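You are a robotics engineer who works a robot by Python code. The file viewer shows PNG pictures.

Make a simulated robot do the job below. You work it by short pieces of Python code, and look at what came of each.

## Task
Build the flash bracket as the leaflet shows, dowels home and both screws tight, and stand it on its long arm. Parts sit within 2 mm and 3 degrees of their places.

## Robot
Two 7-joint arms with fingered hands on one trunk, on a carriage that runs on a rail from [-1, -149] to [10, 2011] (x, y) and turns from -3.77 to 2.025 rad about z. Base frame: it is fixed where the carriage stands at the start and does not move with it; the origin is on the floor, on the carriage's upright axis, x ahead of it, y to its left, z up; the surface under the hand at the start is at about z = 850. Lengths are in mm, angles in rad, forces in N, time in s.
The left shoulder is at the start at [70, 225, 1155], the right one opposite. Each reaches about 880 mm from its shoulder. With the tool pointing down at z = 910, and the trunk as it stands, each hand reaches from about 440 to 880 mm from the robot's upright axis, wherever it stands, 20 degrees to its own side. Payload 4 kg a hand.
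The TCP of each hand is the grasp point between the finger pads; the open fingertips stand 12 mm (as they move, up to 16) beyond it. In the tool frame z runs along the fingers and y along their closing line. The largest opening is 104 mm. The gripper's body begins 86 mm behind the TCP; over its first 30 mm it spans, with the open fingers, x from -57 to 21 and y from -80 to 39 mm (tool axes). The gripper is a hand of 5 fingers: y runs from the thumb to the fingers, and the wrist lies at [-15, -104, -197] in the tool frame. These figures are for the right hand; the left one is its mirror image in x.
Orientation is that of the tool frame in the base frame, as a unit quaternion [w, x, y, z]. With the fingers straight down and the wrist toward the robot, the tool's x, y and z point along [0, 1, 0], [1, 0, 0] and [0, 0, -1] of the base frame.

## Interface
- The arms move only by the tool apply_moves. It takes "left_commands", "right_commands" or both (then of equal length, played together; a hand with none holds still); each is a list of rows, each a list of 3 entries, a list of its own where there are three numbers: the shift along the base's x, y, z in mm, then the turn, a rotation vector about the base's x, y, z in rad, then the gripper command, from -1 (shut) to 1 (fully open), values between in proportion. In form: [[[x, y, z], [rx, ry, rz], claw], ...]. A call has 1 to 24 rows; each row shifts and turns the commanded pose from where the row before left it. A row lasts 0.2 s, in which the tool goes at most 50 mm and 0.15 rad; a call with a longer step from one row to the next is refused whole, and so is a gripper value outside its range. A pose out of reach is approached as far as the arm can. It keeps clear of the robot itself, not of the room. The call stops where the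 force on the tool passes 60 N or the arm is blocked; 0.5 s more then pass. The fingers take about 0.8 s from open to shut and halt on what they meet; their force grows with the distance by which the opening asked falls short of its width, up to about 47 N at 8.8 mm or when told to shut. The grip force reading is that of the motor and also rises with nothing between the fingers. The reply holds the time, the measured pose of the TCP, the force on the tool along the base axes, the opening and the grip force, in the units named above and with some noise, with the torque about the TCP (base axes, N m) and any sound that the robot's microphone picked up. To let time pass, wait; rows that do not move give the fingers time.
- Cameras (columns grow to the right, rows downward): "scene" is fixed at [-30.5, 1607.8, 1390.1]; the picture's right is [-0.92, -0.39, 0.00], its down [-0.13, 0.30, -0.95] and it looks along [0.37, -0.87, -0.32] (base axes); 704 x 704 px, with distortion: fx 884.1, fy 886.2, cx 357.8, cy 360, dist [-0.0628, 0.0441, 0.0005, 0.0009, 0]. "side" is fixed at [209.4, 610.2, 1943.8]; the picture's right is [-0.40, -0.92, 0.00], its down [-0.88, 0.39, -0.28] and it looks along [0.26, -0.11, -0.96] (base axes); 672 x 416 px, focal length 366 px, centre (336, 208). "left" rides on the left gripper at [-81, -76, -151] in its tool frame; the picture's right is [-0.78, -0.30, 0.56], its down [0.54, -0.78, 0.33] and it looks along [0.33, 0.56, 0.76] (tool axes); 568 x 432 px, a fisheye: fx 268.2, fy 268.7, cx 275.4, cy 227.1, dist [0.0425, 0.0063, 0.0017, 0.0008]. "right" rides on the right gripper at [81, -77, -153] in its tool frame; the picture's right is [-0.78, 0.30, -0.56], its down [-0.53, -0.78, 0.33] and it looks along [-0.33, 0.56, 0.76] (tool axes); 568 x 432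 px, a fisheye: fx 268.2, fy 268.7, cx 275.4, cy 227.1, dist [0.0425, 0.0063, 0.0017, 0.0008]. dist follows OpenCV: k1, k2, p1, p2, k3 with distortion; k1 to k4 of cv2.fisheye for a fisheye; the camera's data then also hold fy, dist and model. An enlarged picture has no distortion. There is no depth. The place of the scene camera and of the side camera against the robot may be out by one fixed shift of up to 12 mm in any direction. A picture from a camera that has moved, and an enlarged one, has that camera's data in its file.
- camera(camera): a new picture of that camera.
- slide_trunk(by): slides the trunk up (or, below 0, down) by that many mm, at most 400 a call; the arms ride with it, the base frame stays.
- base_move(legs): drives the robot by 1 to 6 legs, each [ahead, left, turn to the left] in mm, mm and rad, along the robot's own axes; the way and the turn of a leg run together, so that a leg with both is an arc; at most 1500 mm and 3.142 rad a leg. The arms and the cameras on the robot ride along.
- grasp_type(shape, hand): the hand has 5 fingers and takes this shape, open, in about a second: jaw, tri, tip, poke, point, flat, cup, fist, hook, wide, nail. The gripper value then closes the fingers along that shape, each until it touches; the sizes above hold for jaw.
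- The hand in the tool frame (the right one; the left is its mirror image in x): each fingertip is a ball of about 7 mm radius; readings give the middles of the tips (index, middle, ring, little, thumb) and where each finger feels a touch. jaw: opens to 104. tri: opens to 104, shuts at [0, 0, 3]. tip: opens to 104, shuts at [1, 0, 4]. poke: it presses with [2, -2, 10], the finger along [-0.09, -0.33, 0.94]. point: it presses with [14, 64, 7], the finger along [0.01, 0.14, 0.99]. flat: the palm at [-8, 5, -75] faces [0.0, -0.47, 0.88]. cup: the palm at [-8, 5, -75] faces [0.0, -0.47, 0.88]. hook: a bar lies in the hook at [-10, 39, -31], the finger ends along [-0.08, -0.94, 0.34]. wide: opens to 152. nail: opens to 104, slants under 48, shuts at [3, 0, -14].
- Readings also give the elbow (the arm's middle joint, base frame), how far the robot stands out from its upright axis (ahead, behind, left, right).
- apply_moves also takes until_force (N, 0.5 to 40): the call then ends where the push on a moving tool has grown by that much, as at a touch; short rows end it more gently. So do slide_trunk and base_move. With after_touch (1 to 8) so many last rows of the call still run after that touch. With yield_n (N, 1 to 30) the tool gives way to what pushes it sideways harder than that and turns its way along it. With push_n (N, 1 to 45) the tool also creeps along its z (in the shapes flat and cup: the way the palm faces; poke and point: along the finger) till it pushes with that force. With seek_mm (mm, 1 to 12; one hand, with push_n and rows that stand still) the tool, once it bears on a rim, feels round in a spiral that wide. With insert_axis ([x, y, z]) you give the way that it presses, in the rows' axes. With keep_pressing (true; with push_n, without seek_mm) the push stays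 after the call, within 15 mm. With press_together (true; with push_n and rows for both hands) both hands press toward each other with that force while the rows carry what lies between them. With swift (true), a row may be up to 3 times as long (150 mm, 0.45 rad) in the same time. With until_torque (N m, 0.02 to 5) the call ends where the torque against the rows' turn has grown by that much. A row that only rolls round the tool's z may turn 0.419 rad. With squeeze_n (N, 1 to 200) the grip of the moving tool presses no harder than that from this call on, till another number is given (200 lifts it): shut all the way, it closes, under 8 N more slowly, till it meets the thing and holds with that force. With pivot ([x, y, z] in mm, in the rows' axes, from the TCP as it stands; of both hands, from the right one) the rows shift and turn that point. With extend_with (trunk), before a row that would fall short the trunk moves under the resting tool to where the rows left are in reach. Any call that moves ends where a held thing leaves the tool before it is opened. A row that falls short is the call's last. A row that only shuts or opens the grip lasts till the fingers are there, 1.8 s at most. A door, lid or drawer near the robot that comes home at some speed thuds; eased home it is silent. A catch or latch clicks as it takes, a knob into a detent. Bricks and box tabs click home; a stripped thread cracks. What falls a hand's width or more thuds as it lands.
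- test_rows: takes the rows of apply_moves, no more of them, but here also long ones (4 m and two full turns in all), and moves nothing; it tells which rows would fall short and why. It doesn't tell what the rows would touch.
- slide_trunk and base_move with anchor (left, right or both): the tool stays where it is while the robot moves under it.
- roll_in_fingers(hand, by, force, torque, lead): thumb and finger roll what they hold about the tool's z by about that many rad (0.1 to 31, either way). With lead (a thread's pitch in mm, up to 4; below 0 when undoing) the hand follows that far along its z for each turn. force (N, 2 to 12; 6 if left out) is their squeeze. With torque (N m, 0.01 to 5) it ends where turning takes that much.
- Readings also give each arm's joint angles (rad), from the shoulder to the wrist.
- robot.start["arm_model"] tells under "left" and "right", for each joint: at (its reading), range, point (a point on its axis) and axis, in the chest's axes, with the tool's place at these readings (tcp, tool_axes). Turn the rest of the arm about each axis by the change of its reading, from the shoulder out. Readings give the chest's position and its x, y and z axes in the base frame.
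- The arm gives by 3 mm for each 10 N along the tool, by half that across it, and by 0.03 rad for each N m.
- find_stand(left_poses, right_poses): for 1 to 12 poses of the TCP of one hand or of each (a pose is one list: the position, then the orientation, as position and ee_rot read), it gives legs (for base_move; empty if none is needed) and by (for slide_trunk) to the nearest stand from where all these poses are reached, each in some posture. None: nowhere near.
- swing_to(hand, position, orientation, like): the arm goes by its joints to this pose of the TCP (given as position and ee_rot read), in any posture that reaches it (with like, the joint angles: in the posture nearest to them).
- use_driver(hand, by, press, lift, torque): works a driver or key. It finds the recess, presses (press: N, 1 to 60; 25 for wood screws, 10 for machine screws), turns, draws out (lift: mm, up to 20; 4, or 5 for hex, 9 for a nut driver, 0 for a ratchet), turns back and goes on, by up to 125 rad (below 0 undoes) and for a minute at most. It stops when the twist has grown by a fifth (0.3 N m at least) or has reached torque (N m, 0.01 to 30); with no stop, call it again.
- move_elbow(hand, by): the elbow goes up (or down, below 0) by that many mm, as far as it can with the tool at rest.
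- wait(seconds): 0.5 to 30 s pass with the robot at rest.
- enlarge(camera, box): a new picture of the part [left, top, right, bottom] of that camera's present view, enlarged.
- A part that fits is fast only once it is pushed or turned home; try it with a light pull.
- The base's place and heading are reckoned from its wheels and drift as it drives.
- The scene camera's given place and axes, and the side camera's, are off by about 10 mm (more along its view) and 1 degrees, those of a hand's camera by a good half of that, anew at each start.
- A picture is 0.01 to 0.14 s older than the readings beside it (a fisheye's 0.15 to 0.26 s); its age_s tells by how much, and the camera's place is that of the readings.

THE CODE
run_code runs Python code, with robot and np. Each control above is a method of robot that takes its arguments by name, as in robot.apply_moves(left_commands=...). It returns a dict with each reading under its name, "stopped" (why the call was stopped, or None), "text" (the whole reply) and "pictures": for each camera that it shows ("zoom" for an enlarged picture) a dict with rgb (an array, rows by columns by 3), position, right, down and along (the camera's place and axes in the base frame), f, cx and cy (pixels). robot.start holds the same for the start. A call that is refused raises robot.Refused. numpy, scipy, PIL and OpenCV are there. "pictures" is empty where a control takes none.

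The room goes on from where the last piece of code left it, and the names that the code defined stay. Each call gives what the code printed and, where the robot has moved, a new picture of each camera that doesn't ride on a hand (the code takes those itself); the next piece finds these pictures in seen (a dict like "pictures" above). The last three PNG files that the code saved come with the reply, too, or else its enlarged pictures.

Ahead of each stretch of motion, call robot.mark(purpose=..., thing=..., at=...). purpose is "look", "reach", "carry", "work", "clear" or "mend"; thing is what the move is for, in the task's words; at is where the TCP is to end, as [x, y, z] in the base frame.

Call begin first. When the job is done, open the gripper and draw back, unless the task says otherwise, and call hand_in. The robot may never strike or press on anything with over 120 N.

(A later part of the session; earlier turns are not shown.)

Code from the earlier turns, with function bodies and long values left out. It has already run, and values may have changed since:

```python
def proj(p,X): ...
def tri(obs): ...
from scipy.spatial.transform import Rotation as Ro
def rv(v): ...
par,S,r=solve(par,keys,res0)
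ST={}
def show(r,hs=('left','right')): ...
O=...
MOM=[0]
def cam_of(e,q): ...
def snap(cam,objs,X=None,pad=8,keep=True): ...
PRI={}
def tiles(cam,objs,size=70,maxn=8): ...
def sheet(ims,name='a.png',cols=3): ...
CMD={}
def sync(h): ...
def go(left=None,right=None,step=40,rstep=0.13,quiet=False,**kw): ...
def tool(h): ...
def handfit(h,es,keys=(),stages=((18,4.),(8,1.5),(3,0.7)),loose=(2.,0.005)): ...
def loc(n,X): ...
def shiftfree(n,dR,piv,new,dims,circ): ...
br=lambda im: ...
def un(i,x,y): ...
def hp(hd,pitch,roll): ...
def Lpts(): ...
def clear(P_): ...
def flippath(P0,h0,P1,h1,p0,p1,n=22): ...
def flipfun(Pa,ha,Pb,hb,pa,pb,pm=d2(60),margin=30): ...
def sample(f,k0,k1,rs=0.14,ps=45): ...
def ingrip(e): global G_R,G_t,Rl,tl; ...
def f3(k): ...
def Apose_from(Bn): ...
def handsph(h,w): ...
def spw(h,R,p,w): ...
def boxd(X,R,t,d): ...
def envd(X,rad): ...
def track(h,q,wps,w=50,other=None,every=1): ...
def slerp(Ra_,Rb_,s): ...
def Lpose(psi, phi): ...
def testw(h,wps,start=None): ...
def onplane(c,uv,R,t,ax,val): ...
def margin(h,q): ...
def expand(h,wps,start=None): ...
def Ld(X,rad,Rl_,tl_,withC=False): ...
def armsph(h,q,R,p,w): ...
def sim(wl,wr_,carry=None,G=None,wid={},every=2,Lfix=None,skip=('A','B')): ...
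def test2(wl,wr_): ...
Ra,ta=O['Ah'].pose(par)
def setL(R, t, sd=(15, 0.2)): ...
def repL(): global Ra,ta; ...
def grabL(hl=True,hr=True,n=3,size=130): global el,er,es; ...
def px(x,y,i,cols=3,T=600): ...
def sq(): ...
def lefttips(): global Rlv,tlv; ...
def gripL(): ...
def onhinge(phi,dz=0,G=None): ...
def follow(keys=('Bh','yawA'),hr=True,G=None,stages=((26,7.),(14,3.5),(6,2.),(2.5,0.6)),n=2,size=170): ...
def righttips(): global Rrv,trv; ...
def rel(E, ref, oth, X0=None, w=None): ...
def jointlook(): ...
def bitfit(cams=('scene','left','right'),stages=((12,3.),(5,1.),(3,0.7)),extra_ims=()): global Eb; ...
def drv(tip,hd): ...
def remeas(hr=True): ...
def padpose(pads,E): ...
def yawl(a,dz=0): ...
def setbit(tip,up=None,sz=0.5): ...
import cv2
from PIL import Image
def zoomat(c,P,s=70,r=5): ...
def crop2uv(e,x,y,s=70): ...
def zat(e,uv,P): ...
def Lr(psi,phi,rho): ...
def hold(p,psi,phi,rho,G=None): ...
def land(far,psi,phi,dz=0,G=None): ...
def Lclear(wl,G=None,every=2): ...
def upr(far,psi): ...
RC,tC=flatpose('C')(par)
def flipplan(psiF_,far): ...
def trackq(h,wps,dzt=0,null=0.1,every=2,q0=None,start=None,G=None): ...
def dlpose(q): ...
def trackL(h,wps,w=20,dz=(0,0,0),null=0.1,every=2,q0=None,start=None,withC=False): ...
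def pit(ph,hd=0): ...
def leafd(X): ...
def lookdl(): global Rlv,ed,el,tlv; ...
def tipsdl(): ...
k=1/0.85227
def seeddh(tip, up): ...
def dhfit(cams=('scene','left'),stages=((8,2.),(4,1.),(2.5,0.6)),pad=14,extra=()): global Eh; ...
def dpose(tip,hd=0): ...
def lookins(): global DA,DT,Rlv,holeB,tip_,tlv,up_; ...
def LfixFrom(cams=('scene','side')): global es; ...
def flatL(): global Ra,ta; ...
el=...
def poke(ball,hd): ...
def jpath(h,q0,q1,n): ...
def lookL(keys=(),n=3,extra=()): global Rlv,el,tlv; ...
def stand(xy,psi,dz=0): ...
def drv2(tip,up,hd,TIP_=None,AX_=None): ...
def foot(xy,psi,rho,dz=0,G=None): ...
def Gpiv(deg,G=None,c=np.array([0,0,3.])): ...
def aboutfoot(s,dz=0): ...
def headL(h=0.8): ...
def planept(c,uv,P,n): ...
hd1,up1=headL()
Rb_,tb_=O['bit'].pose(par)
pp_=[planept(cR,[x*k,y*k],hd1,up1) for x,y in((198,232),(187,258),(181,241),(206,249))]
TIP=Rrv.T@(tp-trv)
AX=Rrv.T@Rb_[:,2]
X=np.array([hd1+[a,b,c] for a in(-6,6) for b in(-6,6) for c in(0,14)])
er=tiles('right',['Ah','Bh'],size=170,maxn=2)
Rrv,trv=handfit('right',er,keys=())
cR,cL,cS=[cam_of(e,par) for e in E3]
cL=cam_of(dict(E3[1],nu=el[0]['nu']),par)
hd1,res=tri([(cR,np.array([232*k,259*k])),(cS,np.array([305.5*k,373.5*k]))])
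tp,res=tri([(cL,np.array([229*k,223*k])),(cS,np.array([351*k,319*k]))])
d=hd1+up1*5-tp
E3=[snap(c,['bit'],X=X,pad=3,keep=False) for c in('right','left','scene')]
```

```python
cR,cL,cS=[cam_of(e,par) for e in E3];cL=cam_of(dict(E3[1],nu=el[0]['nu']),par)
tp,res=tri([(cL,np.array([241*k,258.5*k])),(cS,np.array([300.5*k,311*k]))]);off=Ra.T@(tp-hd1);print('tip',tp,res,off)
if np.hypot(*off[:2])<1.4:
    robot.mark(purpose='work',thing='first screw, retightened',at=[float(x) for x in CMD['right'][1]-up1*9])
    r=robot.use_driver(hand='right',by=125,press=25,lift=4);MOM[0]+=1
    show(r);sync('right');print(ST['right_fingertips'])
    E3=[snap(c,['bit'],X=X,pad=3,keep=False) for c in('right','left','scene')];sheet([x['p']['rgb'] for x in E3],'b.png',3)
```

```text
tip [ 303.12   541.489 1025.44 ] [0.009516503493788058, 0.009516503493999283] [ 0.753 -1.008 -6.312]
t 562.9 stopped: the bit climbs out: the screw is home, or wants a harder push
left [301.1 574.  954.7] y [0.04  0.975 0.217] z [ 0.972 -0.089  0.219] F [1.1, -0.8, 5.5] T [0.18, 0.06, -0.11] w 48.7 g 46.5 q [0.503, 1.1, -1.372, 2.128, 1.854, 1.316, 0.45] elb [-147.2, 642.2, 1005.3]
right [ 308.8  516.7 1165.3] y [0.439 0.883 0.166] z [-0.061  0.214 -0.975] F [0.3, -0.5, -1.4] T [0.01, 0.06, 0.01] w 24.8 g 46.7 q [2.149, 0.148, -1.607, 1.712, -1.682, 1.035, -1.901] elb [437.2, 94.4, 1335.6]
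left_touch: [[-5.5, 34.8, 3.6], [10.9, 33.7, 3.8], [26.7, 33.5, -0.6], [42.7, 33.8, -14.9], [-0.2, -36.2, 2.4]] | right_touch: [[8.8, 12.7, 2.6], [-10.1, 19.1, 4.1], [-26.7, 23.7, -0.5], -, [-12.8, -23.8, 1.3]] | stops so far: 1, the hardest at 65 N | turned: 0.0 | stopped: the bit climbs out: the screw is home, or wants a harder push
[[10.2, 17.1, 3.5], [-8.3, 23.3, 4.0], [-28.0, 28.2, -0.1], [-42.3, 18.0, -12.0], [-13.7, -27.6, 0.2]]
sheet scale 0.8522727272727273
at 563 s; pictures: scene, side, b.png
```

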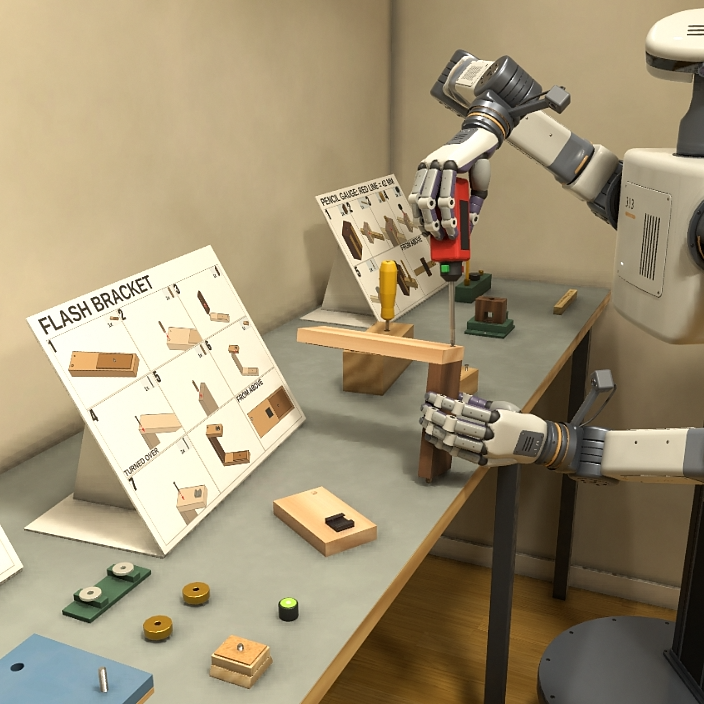

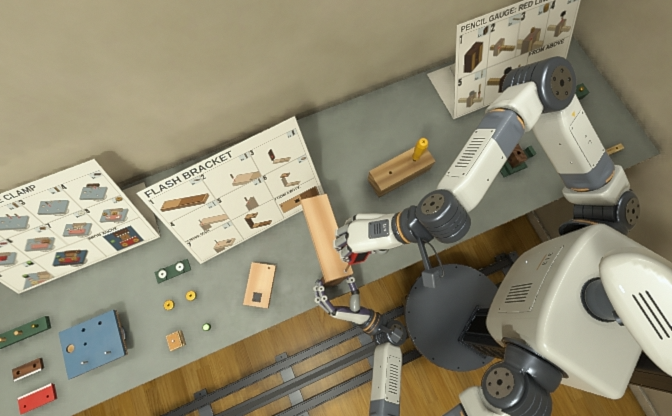

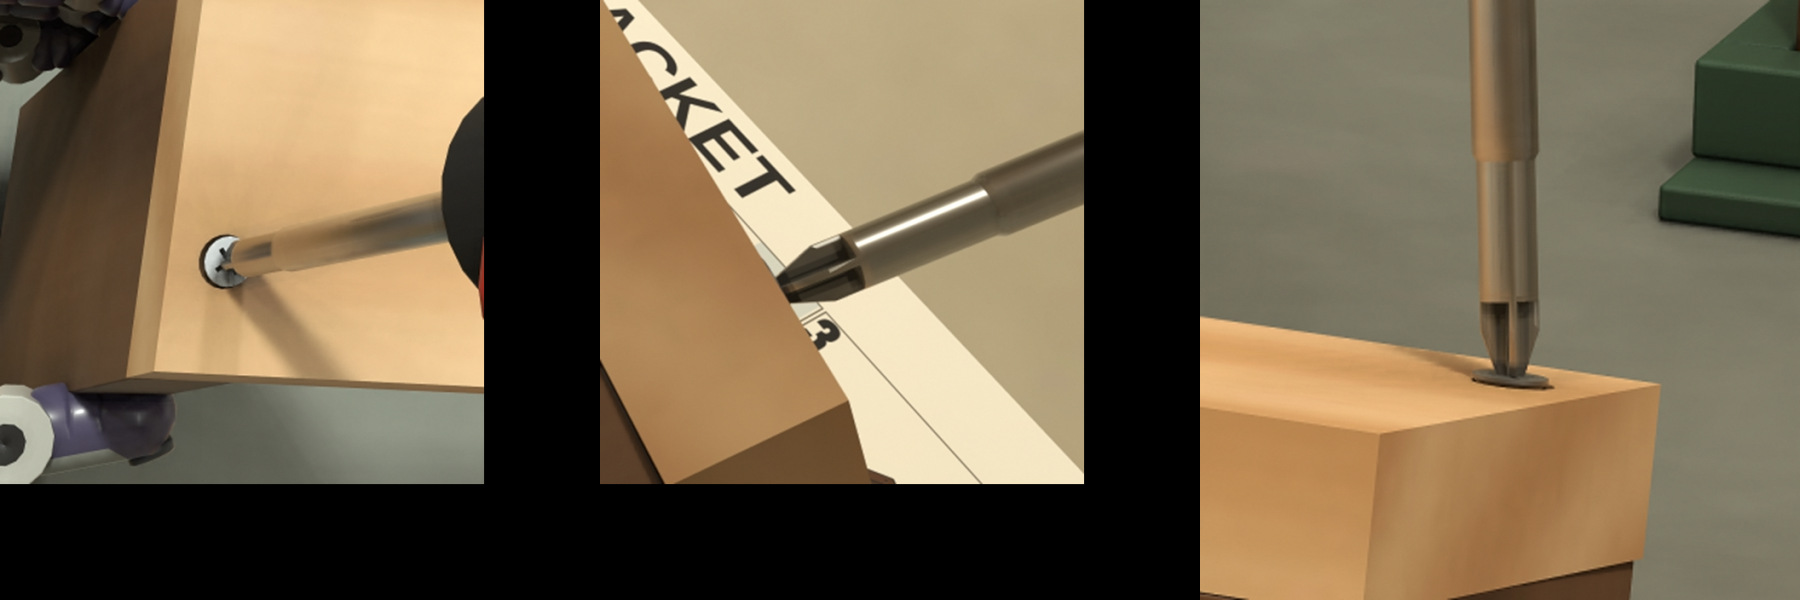

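```python
follow();righttips();hd1,up1=headL(0.5)
setbit(hd1,(up1+np.array([0.11,-0.03,0]))/np.linalg.norm(up1+np.array([0.11,-0.03,0])));PRI['bit']=(par['bit'].copy(),np.array([2,2,1,0.06,0.06,1e-4]))
bitfit(stages=((20,5.),(10,3.),(5,1.),(3,0.7)));Rb_,tb_=O['bit'].pose(par)
print('TIP',Rrv.T@(tb_-trv),'AX',Rrv.T@Rb_[:,2],'lean in L',np.degrees(Ra.T@Rb_[:,2]))
```

```text
[('scene', 374, 0.12), ('side', 360, 0.6), ('left', 97, 0.33), ('left', 97, 0.06), ('right', 139, 0.2)]
yaw [0.92] gap [-0.021] ta [ 294.217  561.334 1022.245] phi 1.0211000965589812 psi -5.960968931206793 v_z -0.19965040283762844
 far [array([ 516.7,  577. , 1007.8]), array([509.6, 508.8, 993.8])] Bend [array([316.2, 627.3, 864.3]), array([309.1, 559.1, 850.4]), array([298.3, 629.1, 864.6]), array([291.2, 560.9, 850.7])]
left in L [ 8.312  0.479 67.738] rot vs plan [ -2.742 -13.205   1.213]
[[  8.872 -37.483  60.103]
 [ 13.515 -37.666  76.374]
 [ 12.884 -37.39   92.864]
 [  4.171 -39.939 110.965]
 [ 13.187  38.78   68.255]]
[array([  8.8, -34.3,  61. ]), array([ 12.8, -33.6,  77. ]), array([ 12.1, -33.7,  93.3]), array([  1.9, -33.7, 112.2]), array([12.4, 36.5, 67.6])]
sheet scale 0.8522727272727273
right in A [  16.6     13.302 -149.57 ] [[  12.725   -6.3   -146.501]
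 [  32.149   -5.725 -144.674]
 [  19.871   43.934 -148.872]]
[('scene', 18, 1.38), ('left', 32, 1.52), ('right', 10, 0.69)]
[ 302.348  542.729 1018.954    0.235    0.102   -0.   ] [0.198 0.267 0.991 0.002 0.003 0.   ] axis [ 0.101 -0.233  0.967]
sheet scale 0.8522727272727273
TIP [ -5.395  -4.399 149.146] AX [-0.042 -0.    -0.999] lean in L [  6.117   1.352 -56.952]
at 563 s; pictures: a.png
```

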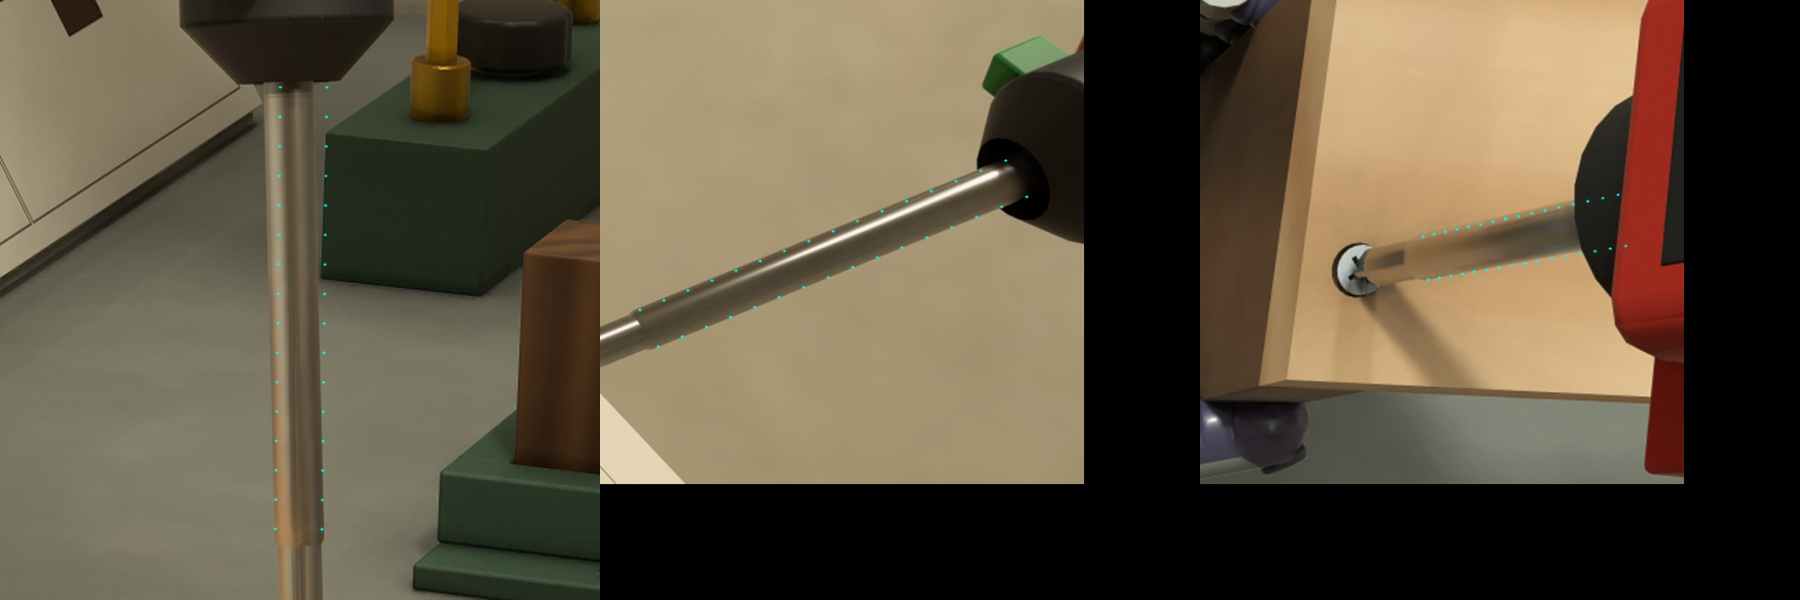

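```python
def crop(c,P,s=70,r=5,gam=0.8,size=600):
    X=np.array([P+[a,b,d] for a in(-r,r) for b in(-r,r) for d in(-r,r)])
    e=snap(c,['Ah'],X=X,pad=3,keep=False);im=e['p']['rgb'];uv=proj(cam_of(e,par),np.array([P]))[0];cx,cy=int(uv[0]),int(uv[1])
    cr=im[max(0,cy-s):cy+s,max(0,cx-s):cx+s]/255.
    print(c,'px/mm',e['p']['f']/np.linalg.norm(e['p']['position']-P)*size/(2*s))
    return cv2.resize((cr**gam*255).astype(np.uint8),(size,size),interpolation=cv2.INTER_CUBIC)
ims=[crop('scene',hd1),crop('right',hd1,s=50),crop('scene',np.array([364.5,269,895]),s=70),crop('scene',tC+RC@[9,18,18]),crop('side',tC+RC@[9,18,18],s=40),crop('left',ta+Ra@[0,35,18],s=140)]
Image.fromarray(np.vstack([np.hstack(ims[:3]),np.hstack(ims[3:])])).save('a.png')
```

```text
scene px/mm 49.481929329101305
right px/mm 39.498617095300034
scene px/mm 39.27740910204219
scene px/mm 52.267273489024724
side px/mm 39.92280522671355
left px/mm 28.085403491723756
at 563 s; pictures: a.png
```

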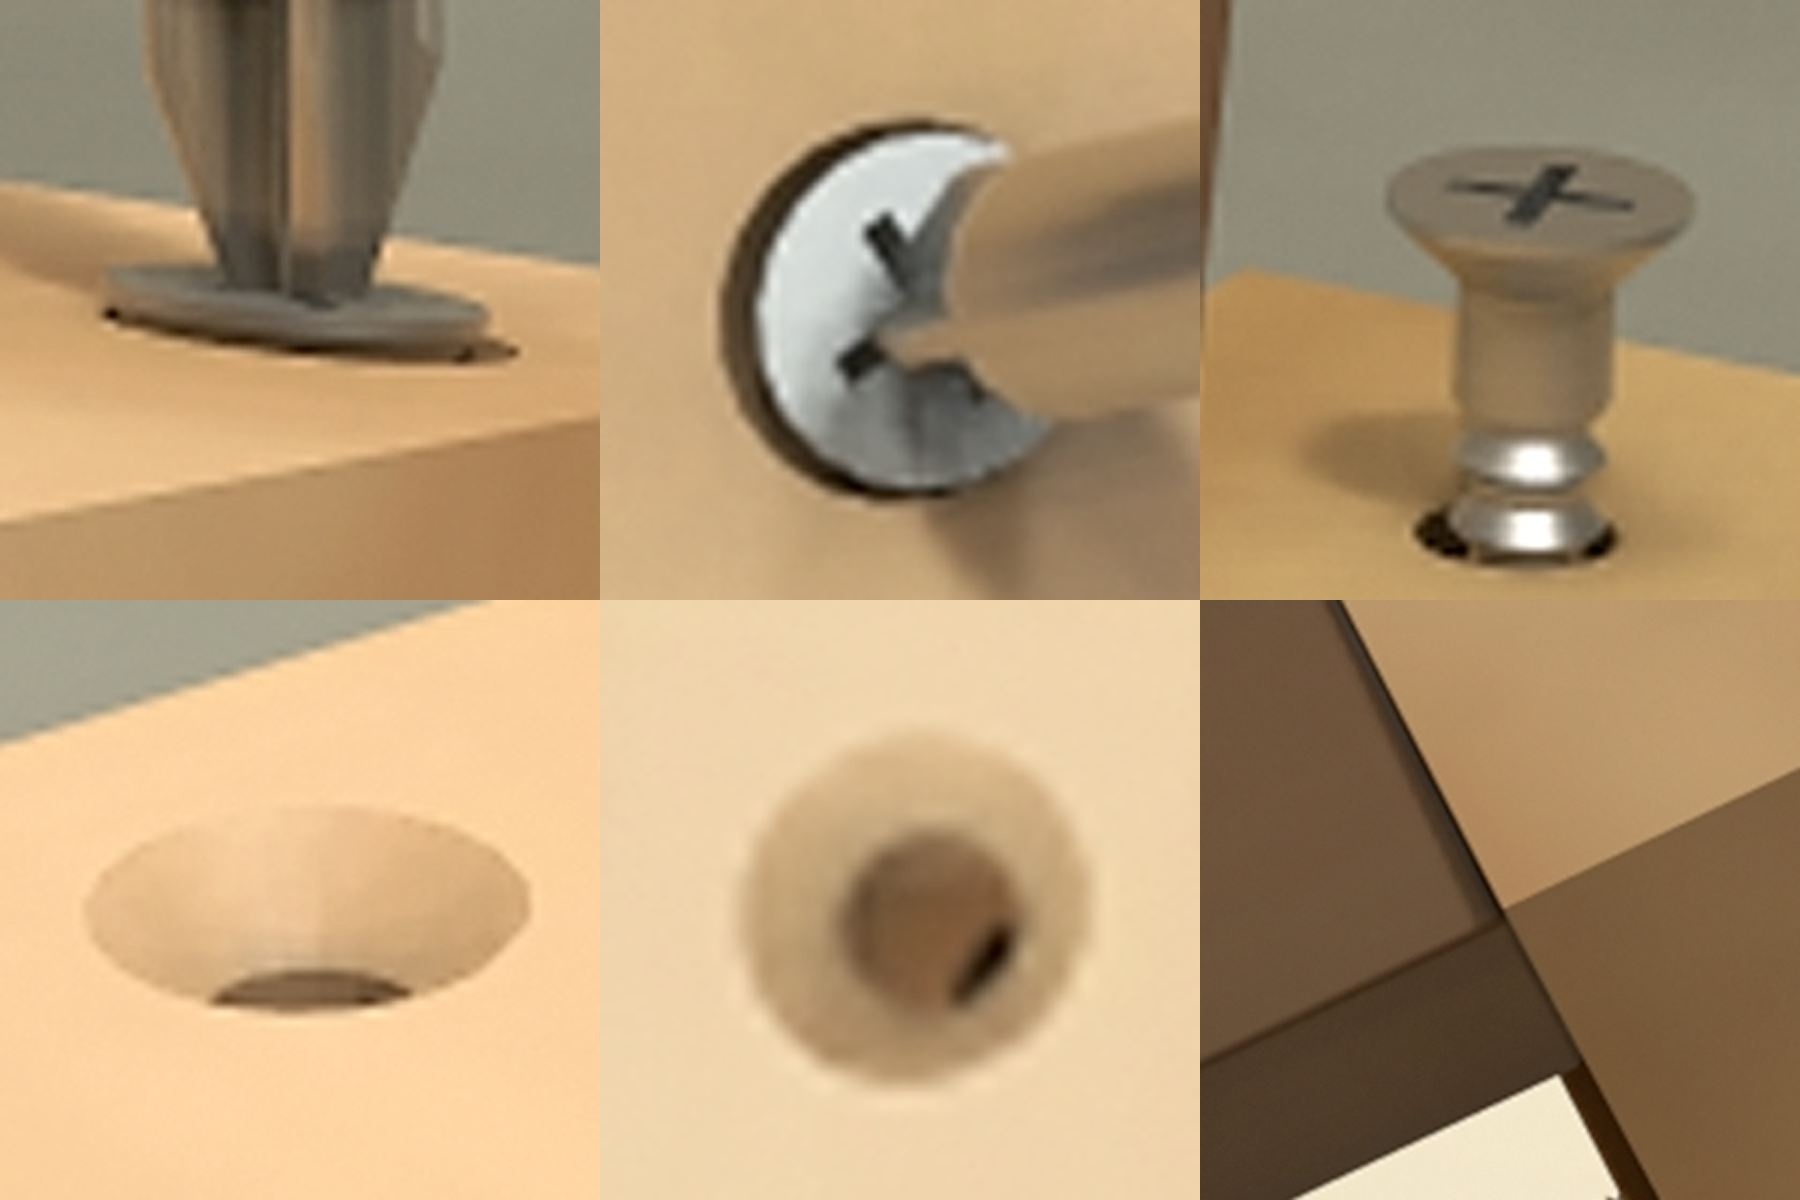

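```python
setbit(hd1,np.array([0.125,-0.225,0.966]));PRI['bit']=(par['bit'].copy(),np.array([2,2,1,0.06,0.06,1e-4]))
bitfit(stages=((10,3.),(5,1.),(3,0.7)));Rb_,tb_=O['bit'].pose(par)
TIP=Rrv.T@(tb_-trv);AX=Rrv.T@Rb_[:,2];print(TIP,AX,np.degrees(Ra.T@Rb_[:,2]))
CMD['right']=(Rrv,trv)
robot.mark(purpose='mend',thing='driver, set straight over the first screw again',at=[float(x) for x in drv2(hd1+up1*12,up1,63)[0]])
r=go(right=[(trv+up1*7,None,-1,1),(*drv2(hd1+up1*12,up1,63),-1,2),(None,None,-1,4)]);print(ST['right_fingertips'])
follow();righttips();hd1,up1=headL(0.65);setbit(trv+Rrv@TIP,Rrv@AX)
bitfit(stages=((20,5.),(10,3.),(5,1.),(3,0.7)));Rb_,tb_=O['bit'].pose(par);print('TIP',Rrv.T@(tb_-trv),'AX',Rrv.T@Rb_[:,2])
X=np.array([hd1+[a,b,c] for a in(-6,6) for b in(-6,6) for c in(0,20)])
E3=[snap(c,['bit'],X=X,pad=3,keep=False) for c in('right','left','scene')];sheet([x['p']['rgb'] for x in E3],'b.png',3)
```

```text
[('scene', 32, 0.53), ('left', 32, 1.35), ('right', 10, 0.58)]
[ 301.286  542.473 1018.968    0.227    0.133    0.   ] [0.177 0.255 0.991 0.002 0.002 0.   ] axis [ 0.132 -0.224  0.966]
sheet scale 0.8522727272727273
[ -4.548  -5.09  149.145] [-0.066  0.021 -0.998] [  7.838   0.699 -56.753]
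t 564.4 stopped: None
right [ 288.3  518.2 1177.1] y [0.455 0.868 0.197] z [ 0.075  0.182 -0.98 ] F [-0.3, 0.1, -3.9] T [0.03, 0.04, 0.01] w 25.1 g 47.2 q [2.244, 0.052, -1.616, 1.693, -1.7, 1.138, -1.847] elb [405.9, 110.2, 1364.0]
left_mean force: [1.38, -0.62, 5.12] | left_touch: [[-5.8, 34.6, 3.9], [11.4, 34.4, 4.4], [27.2, 34.1, 0.2], [41.5, 34.0, -14.7], [0.4, -35.6, 1.6]] | right_mean force: [-0.02, -0.23, -3.2] | right_touch: [[7.1, 14.4, 3.0], [-10.2, 18.7, 4.6], [-26.3, 24.2, 0.2], -, [-13.3, -24.8, -0.5]] | right joints allow a turn about the tool's z of: [0.873, -0.698] | stops so far: 1, the hardest at 65 N
right off cmd [ 0.742 -0.024  1.712] [-0.004 -0.002 -0.007]
[[8.4, 16.7, 2.9], [-8.3, 23.3, 4.0], [-28.0, 28.2, -0.1], [-42.3, 18.0, -12.0], [-13.7, -28.2, 0.6]]
[('scene', 374, 0.14), ('side', 374, 0.54), ('left', 97, 0.42), ('left', 98, 0.05), ('right', 145, 0.16)]
yaw [0.858] gap [-0.021] ta [ 294.457  561.549 1022.299] phi 1.0524778398201518 psi -5.700799984814523 v_z -0.19890045176949714
 far [array([ 516.8,  578.2, 1007.7]), array([510. , 510. , 993.7])] Bend [array([316. , 627.5, 864.3]), array([309.2, 559.2, 850.4]), array([298.1, 629.2, 864.6]), array([291.3, 561. , 850.7])]
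left in L [ 8.277  0.478 67.755] rot vs plan [ -2.6   -13.298   1.328]
[[  8.91  -37.465  60.031]
 [ 13.579 -37.676  76.294]
 [ 12.973 -37.439  92.786]
 [  4.936 -40.878 110.718]
 [ 13.068  38.788  68.353]]
[array([  9.1, -34.1,  60.6]), array([ 13.5, -34.4,  77.2]), array([ 13.1, -34.4,  93.6]), array([  1.9, -34. , 110.9]), array([11.6, 36. , 68.4])]
sheet scale 0.8522727272727273
right in A [  -3.713   11.527 -162.516] [[  -5.102   -7.077 -159.381]
 [  12.887   -7.009 -159.583]
 [  -1.42    42.8   -162.292]]
[('scene', 16, 0.37), ('left', 31, 1.08), ('right', 10, 0.87)]
[ 301.868  538.386 1032.044    0.195   -0.011   -0.   ] [0.141 0.155 0.499 0.002 0.003 0.   ] axis [-0.011 -0.193  0.981]
sheet scale 0.8522727272727273
TIP [ -4.935  -5.992 148.967] AX [-0.059  0.022 -0.998]
sheet scale 0.8522727272727273
at 565 s; pictures: scene, side, a.png, b.png
```

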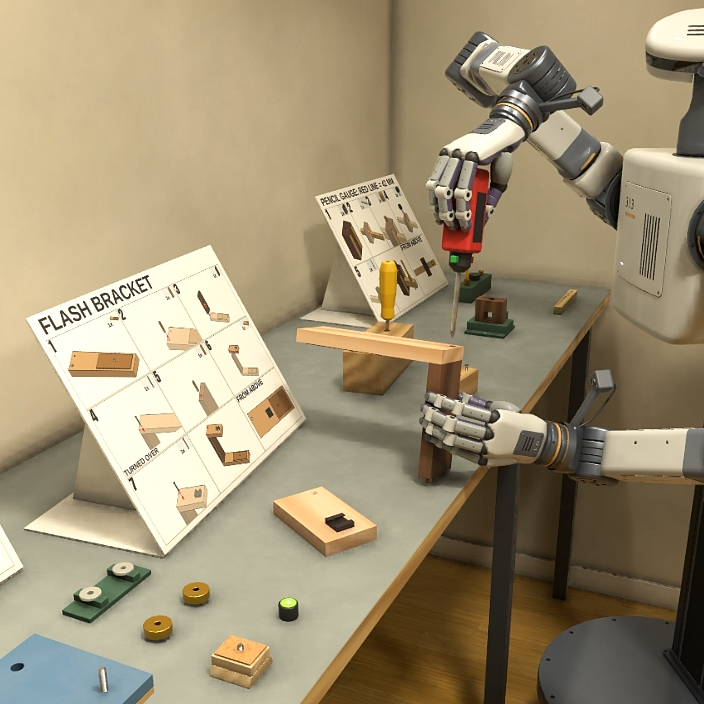

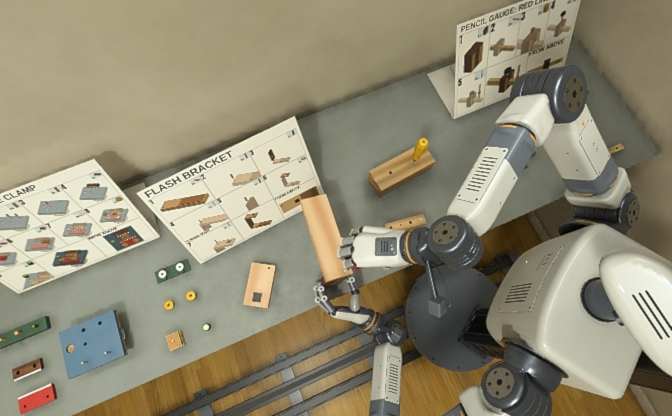

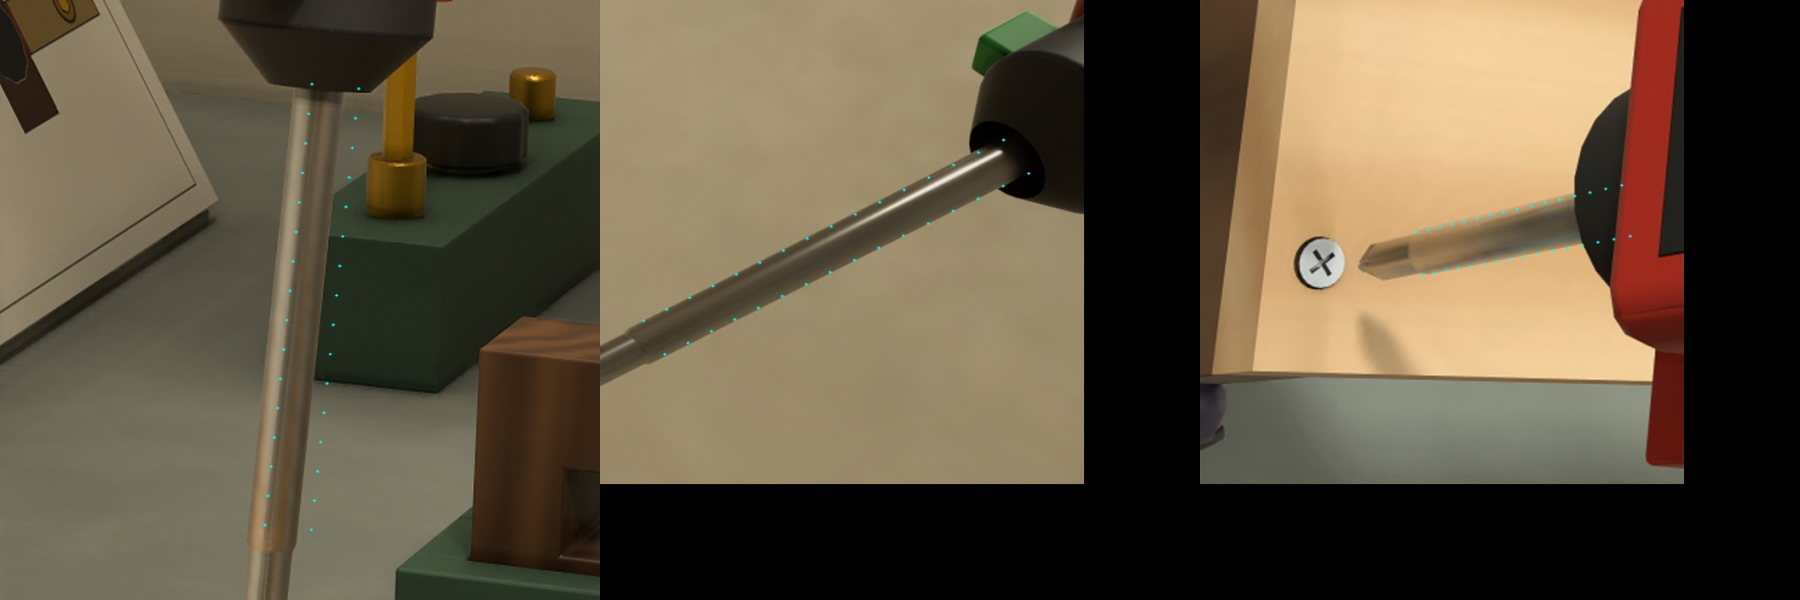

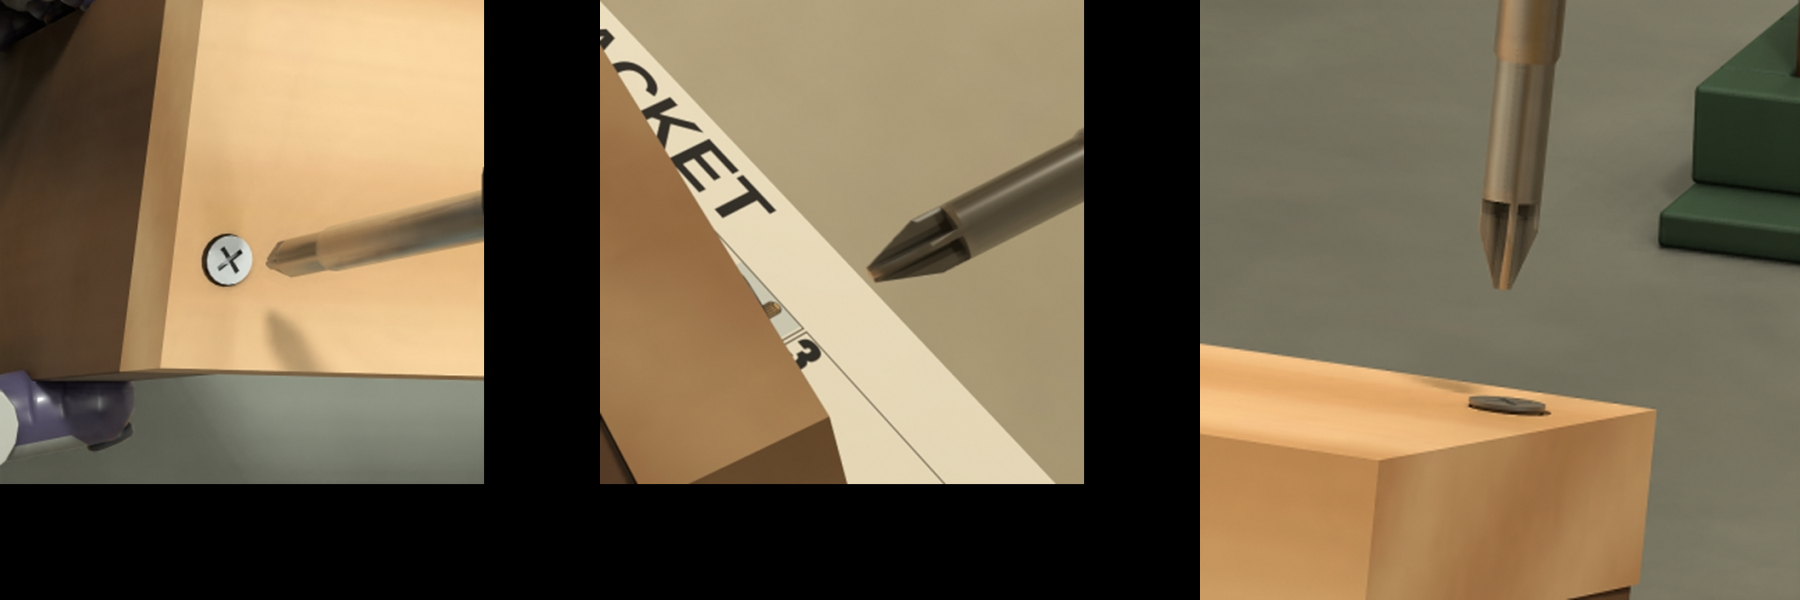

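```python
import inspect
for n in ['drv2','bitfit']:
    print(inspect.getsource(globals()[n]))
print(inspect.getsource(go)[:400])
R,t=tool('right');tipw=t+R@TIP;print('tip',tipw,'axis',R@AX,'tool z',R[:,2],'hd1',hd1,up1, 'rel',tipw-hd1)
print(ST['right_joint angles'],ST["right joints allow a turn about the tool's z of"])
P=hd1+up1*5
sheet([crop(c,P,s=110,r=9) for c in('scene','left','right')],'a.png',3)
```

```text
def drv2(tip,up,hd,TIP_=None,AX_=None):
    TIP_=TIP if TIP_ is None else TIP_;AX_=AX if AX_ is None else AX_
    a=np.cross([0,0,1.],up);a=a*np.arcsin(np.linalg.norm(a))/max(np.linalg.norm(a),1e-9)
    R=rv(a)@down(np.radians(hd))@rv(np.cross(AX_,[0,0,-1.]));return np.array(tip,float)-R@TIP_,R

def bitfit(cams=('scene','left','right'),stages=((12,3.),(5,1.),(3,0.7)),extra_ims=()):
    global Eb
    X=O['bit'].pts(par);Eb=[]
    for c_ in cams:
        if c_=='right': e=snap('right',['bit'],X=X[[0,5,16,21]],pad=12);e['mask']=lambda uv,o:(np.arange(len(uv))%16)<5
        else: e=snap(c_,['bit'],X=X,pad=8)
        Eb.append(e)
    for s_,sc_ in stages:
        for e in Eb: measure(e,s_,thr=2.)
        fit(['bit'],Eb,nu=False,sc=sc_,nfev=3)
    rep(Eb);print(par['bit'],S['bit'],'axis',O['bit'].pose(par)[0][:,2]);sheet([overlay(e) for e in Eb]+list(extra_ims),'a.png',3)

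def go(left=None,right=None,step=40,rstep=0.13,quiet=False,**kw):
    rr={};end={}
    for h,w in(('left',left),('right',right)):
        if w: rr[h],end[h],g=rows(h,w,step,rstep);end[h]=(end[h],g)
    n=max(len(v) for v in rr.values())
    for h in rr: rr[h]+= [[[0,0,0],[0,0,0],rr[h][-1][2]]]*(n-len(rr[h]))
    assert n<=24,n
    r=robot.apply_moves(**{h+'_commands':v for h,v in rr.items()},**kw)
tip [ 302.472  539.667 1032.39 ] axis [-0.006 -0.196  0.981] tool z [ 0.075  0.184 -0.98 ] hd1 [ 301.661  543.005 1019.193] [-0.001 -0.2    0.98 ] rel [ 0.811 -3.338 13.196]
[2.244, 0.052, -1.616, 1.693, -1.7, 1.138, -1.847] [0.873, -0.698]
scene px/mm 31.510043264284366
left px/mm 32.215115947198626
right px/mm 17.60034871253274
at 565 s; pictures: a.png
```

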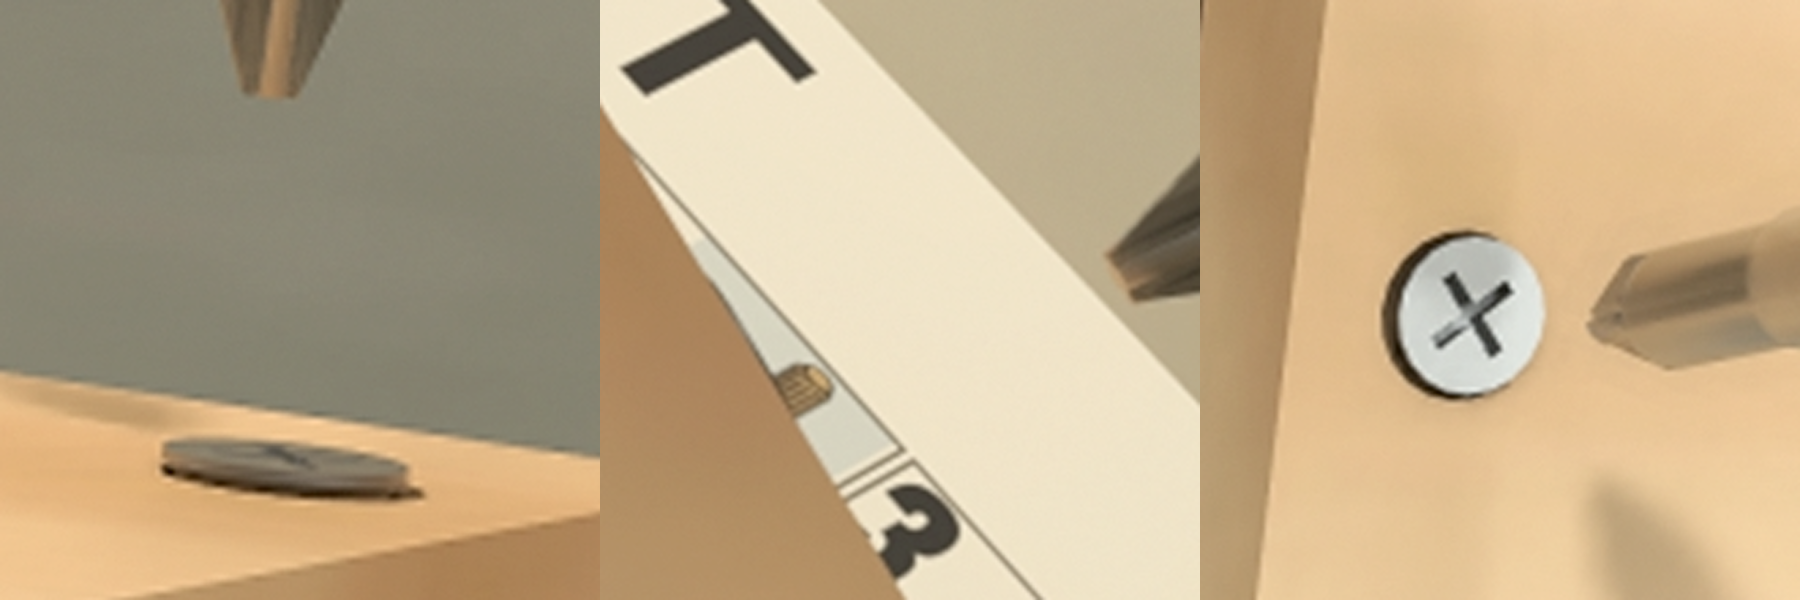

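```python
k=1/0.85227
cR=cam_of(dict(E3[0],nu=er[0]['nu']),par);cL=cam_of(dict(E3[1],nu=el[0]['nu']),par);cS=cam_of(E3[2],par)
cR0=cam_of(E3[0],par)
for nm,c in(('R nu',cR),('R raw',cR0)):
    print(nm,tri([(c,np.array([229,260])*k),(cS,np.array([307,402])*k)]))
print('tip',tri([(cL,np.array([273,274])*k),(cS,np.array([304,289])*k)]))
print('head on plane',planept(cS,np.array([307,402])*k,hd1,up1),planept(cR0,np.array([229,260])*k,hd1,up1))
print(headL(0.65), par[er[0]['nu']],par[el[0]['nu']],er[0]['nu'],E3[0]['nu'])
sheet([e['p']['rgb'] for e in E3],'a.png',3)
```

```text
R nu (array([ 301.937,  542.644, 1019.121]), [0.12338655160264854, 0.12338655160259328])
R raw (array([ 301.937,  542.644, 1019.121]), [0.12338655160264854, 0.12338655160259328])
tip (array([ 303.683,  539.032, 1029.935]), [0.18408307449102745, 0.18408307449120115])
head on plane [ 301.708  542.998 1019.192] [ 302.068  542.674 1019.127]
(array([ 301.661,  543.005, 1019.193]), array([-0.001, -0.2  ,  0.98 ])) [-0.013  0.719 -0.208  0.001 -0.001  0.002] [ 1.279  0.302  0.263  0.001 -0.002  0.001] nr138 nr138
sheet scale 0.8522727272727273
at 565 s; pictures: a.png
```

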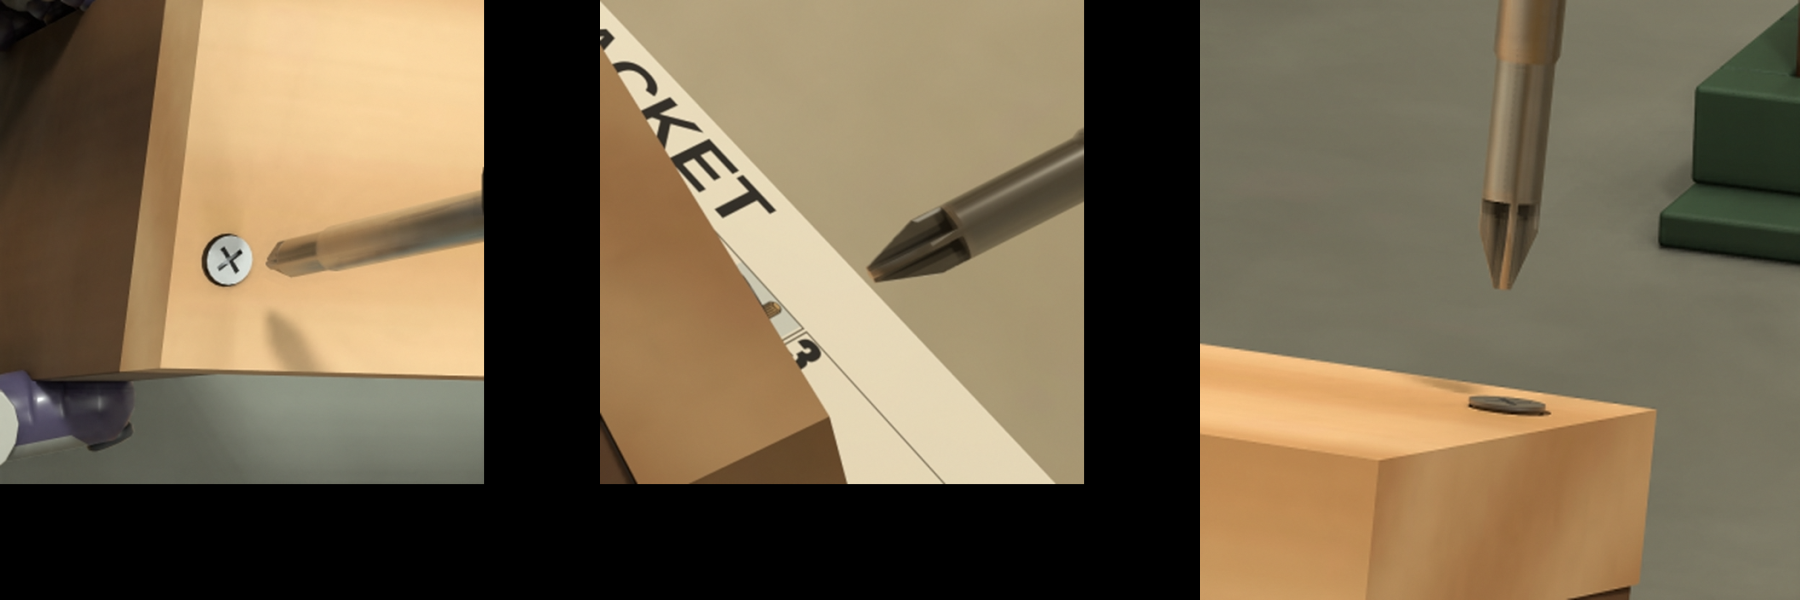

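```python
tipm,res=tri([(cL,np.array([273,274])*k),(cS,np.array([304,289])*k),(cR,np.array([268,262])*k)]);print(tipm,res)
hd1=np.array([301.9,542.65,1019.12])
R,t=tool('right');CMD['right']=(R,t);TIP=R.T@(tipm-t);print('TIP',TIP)
AX=np.array([-0.062,0.021,-0.998]);AX/=np.linalg.norm(AX)
def rotab(a,b):
    a=a/np.linalg.norm(a);b=b/np.linalg.norm(b);c=np.cross(a,b);s=np.linalg.norm(c)
    return rv(c/max(s,1e-12)*np.arctan2(s,a@b))
def prelean(Rf,TIP_,f=1.0):
    th=Rf@TIP_/np.linalg.norm(TIP_);return rv(Ro.from_matrix(rotab(Rf[:,2],th)).as_rotvec()*f)@Rf
Rf=rv(up1*np.radians(16))@rotab(R@AX,up1)@R
Ri=prelean(Rf,TIP);tipT=hd1-5*Ri[:,2];pT=tipT-Ri@TIP
print('z init',Ri[:,2],'axis init',Ri@AX,pT,np.degrees(np.arctan2(Ri[1,1],Ri[0,1])))
w=[(pT,Ri,-1,5),(None,None,-1,3)]
testw('right',w)
```

```text
[ 303.77   539.105 1029.983] [0.18038101983166765, 0.22326784259810728, 0.11949377984577016]
TIP [ -6.006  -5.458 151.497]
z init [ 0.098  0.165 -0.981] axis init [-0.033 -0.157  0.987] [ 281.798  523.419 1173.339] 78.32982001371113
at 565 s; pictures: scene, side
```

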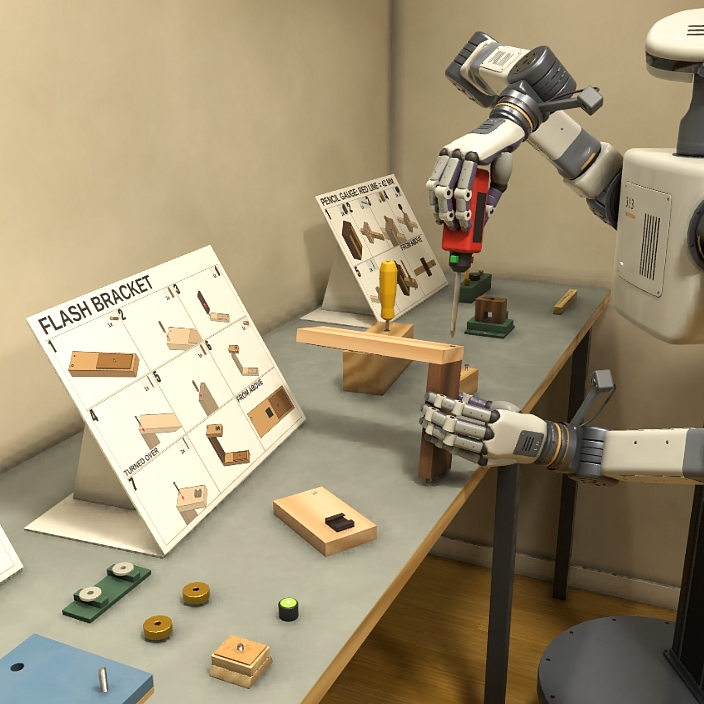

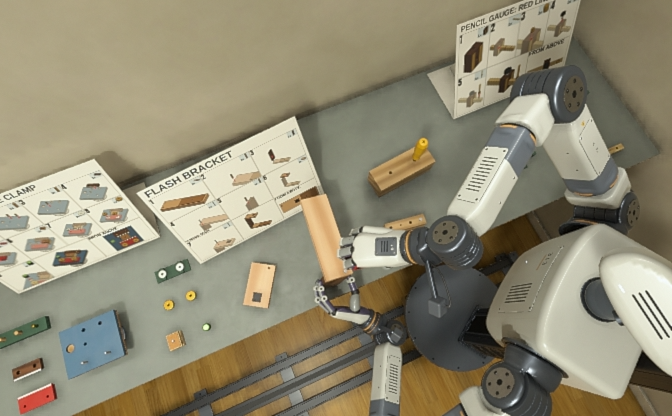

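```python
print(testw('right',w))
robot.mark(purpose='work',thing='screw through the long arm',at=[float(x) for x in pT])
r=go(right=w)
R,t=tool('right');print('tip',t+R@TIP-hd1)
def pickcrop(c,P,s=110,r=9,gam=0.8,size=600):
    X=np.array([P+[a,b,d] for a in(-r,r) for b in(-r,r) for d in(-r,r)])
    e=snap(c,['Ah'],X=X,pad=3,keep=False);im=e['p']['rgb'];cm=cam_of(e,par);uv=proj(cm,np.array([P]))[0];cx,cy=int(uv[0]),int(uv[1])
    M=np.array([[size/(2*s),0,0],[0,size/(2*s),0]]);M[:,2]=size/2-M[0,0]*np.array([cx,cy])
    out=cv2.warpAffine((((im/255.)**gam)*255).astype(np.uint8),M,(size,size),flags=cv2.INTER_CUBIC)
    c2=dict(cm);c2['f']=cm['f']*M[0,0];c2['cx']=cm['cx']*M[0,0]+M[0,2];c2['cy']=cm['cy']*M[0,0]+M[1,2]
    if 'fy' in c2 and c2['fy']: c2['fy']=cm['fy']*M[0,0]
    return out,c2,e
def look3(P,cams=('scene','left','right'),s=110,r=9,marks=()):
    global PC3
    PC3=[pickcrop(c,P,s=s,r=r) for c in cams];ims=[]
    for im,c2,e in PC3:
        im=im.copy()
        for m in marks:
            u=proj(c2,np.array([m]))[0];cv2.drawMarker(im,(int(round(u[0])),int(round(u[1]))),(255,0,0),cv2.MARKER_CROSS,9,1)
        ims.append(im)
    sheet(ims,'a.png',3)
look3(hd1+up1*3,marks=(hd1,t+R@TIP))
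```

```text
every row is in reach
right fingertips at the last pose, as now bent (base frame): [[276.0, 542.0, 1171.0], [294.0, 544.0, 1172.0], [313.0, 544.0, 1178.0], [323.0, 530.0, 1189.0], [288.0, 493.0, 1167.0]]
t 566.4 stopped: None
right [ 281.7  524.8 1171. ] y [0.201 0.962 0.182] z [ 0.094  0.166 -0.982] F [0.1, -0.7, -3.1] T [0.0, 0.06, 0.05] w 24.7 g 46.9 q [2.18, 0.073, -1.585, 1.682, -1.669, 1.038, -2.155] elb [418.6, 111.9, 1345.9]
left_mean force: [0.97, -0.38, 5.43] | left_touch: [[-6.0, 35.2, 3.4], [11.1, 33.5, 3.9], [27.4, 33.5, 0.9], [42.3, 35.1, -15.8], [-0.6, -35.7, 2.0]] | right_mean force: [-0.22, 0.26, -3.16] | right_touch: [[6.9, 13.2, 3.3], [-11.6, 19.4, 3.5], [-24.9, 24.4, -0.6], -, [-14.2, -23.5, -0.7]] | right joints allow a turn about the tool's z of: [1.047, -0.524] | stops so far: 1, the hardest at 65 N
right off cmd [-0.671 -0.499 -0.566] [ 0.004  0.003 -0.002]
tip [-1.621 -0.773  4.35 ]
at 566 s; pictures: scene, side, a.png
```

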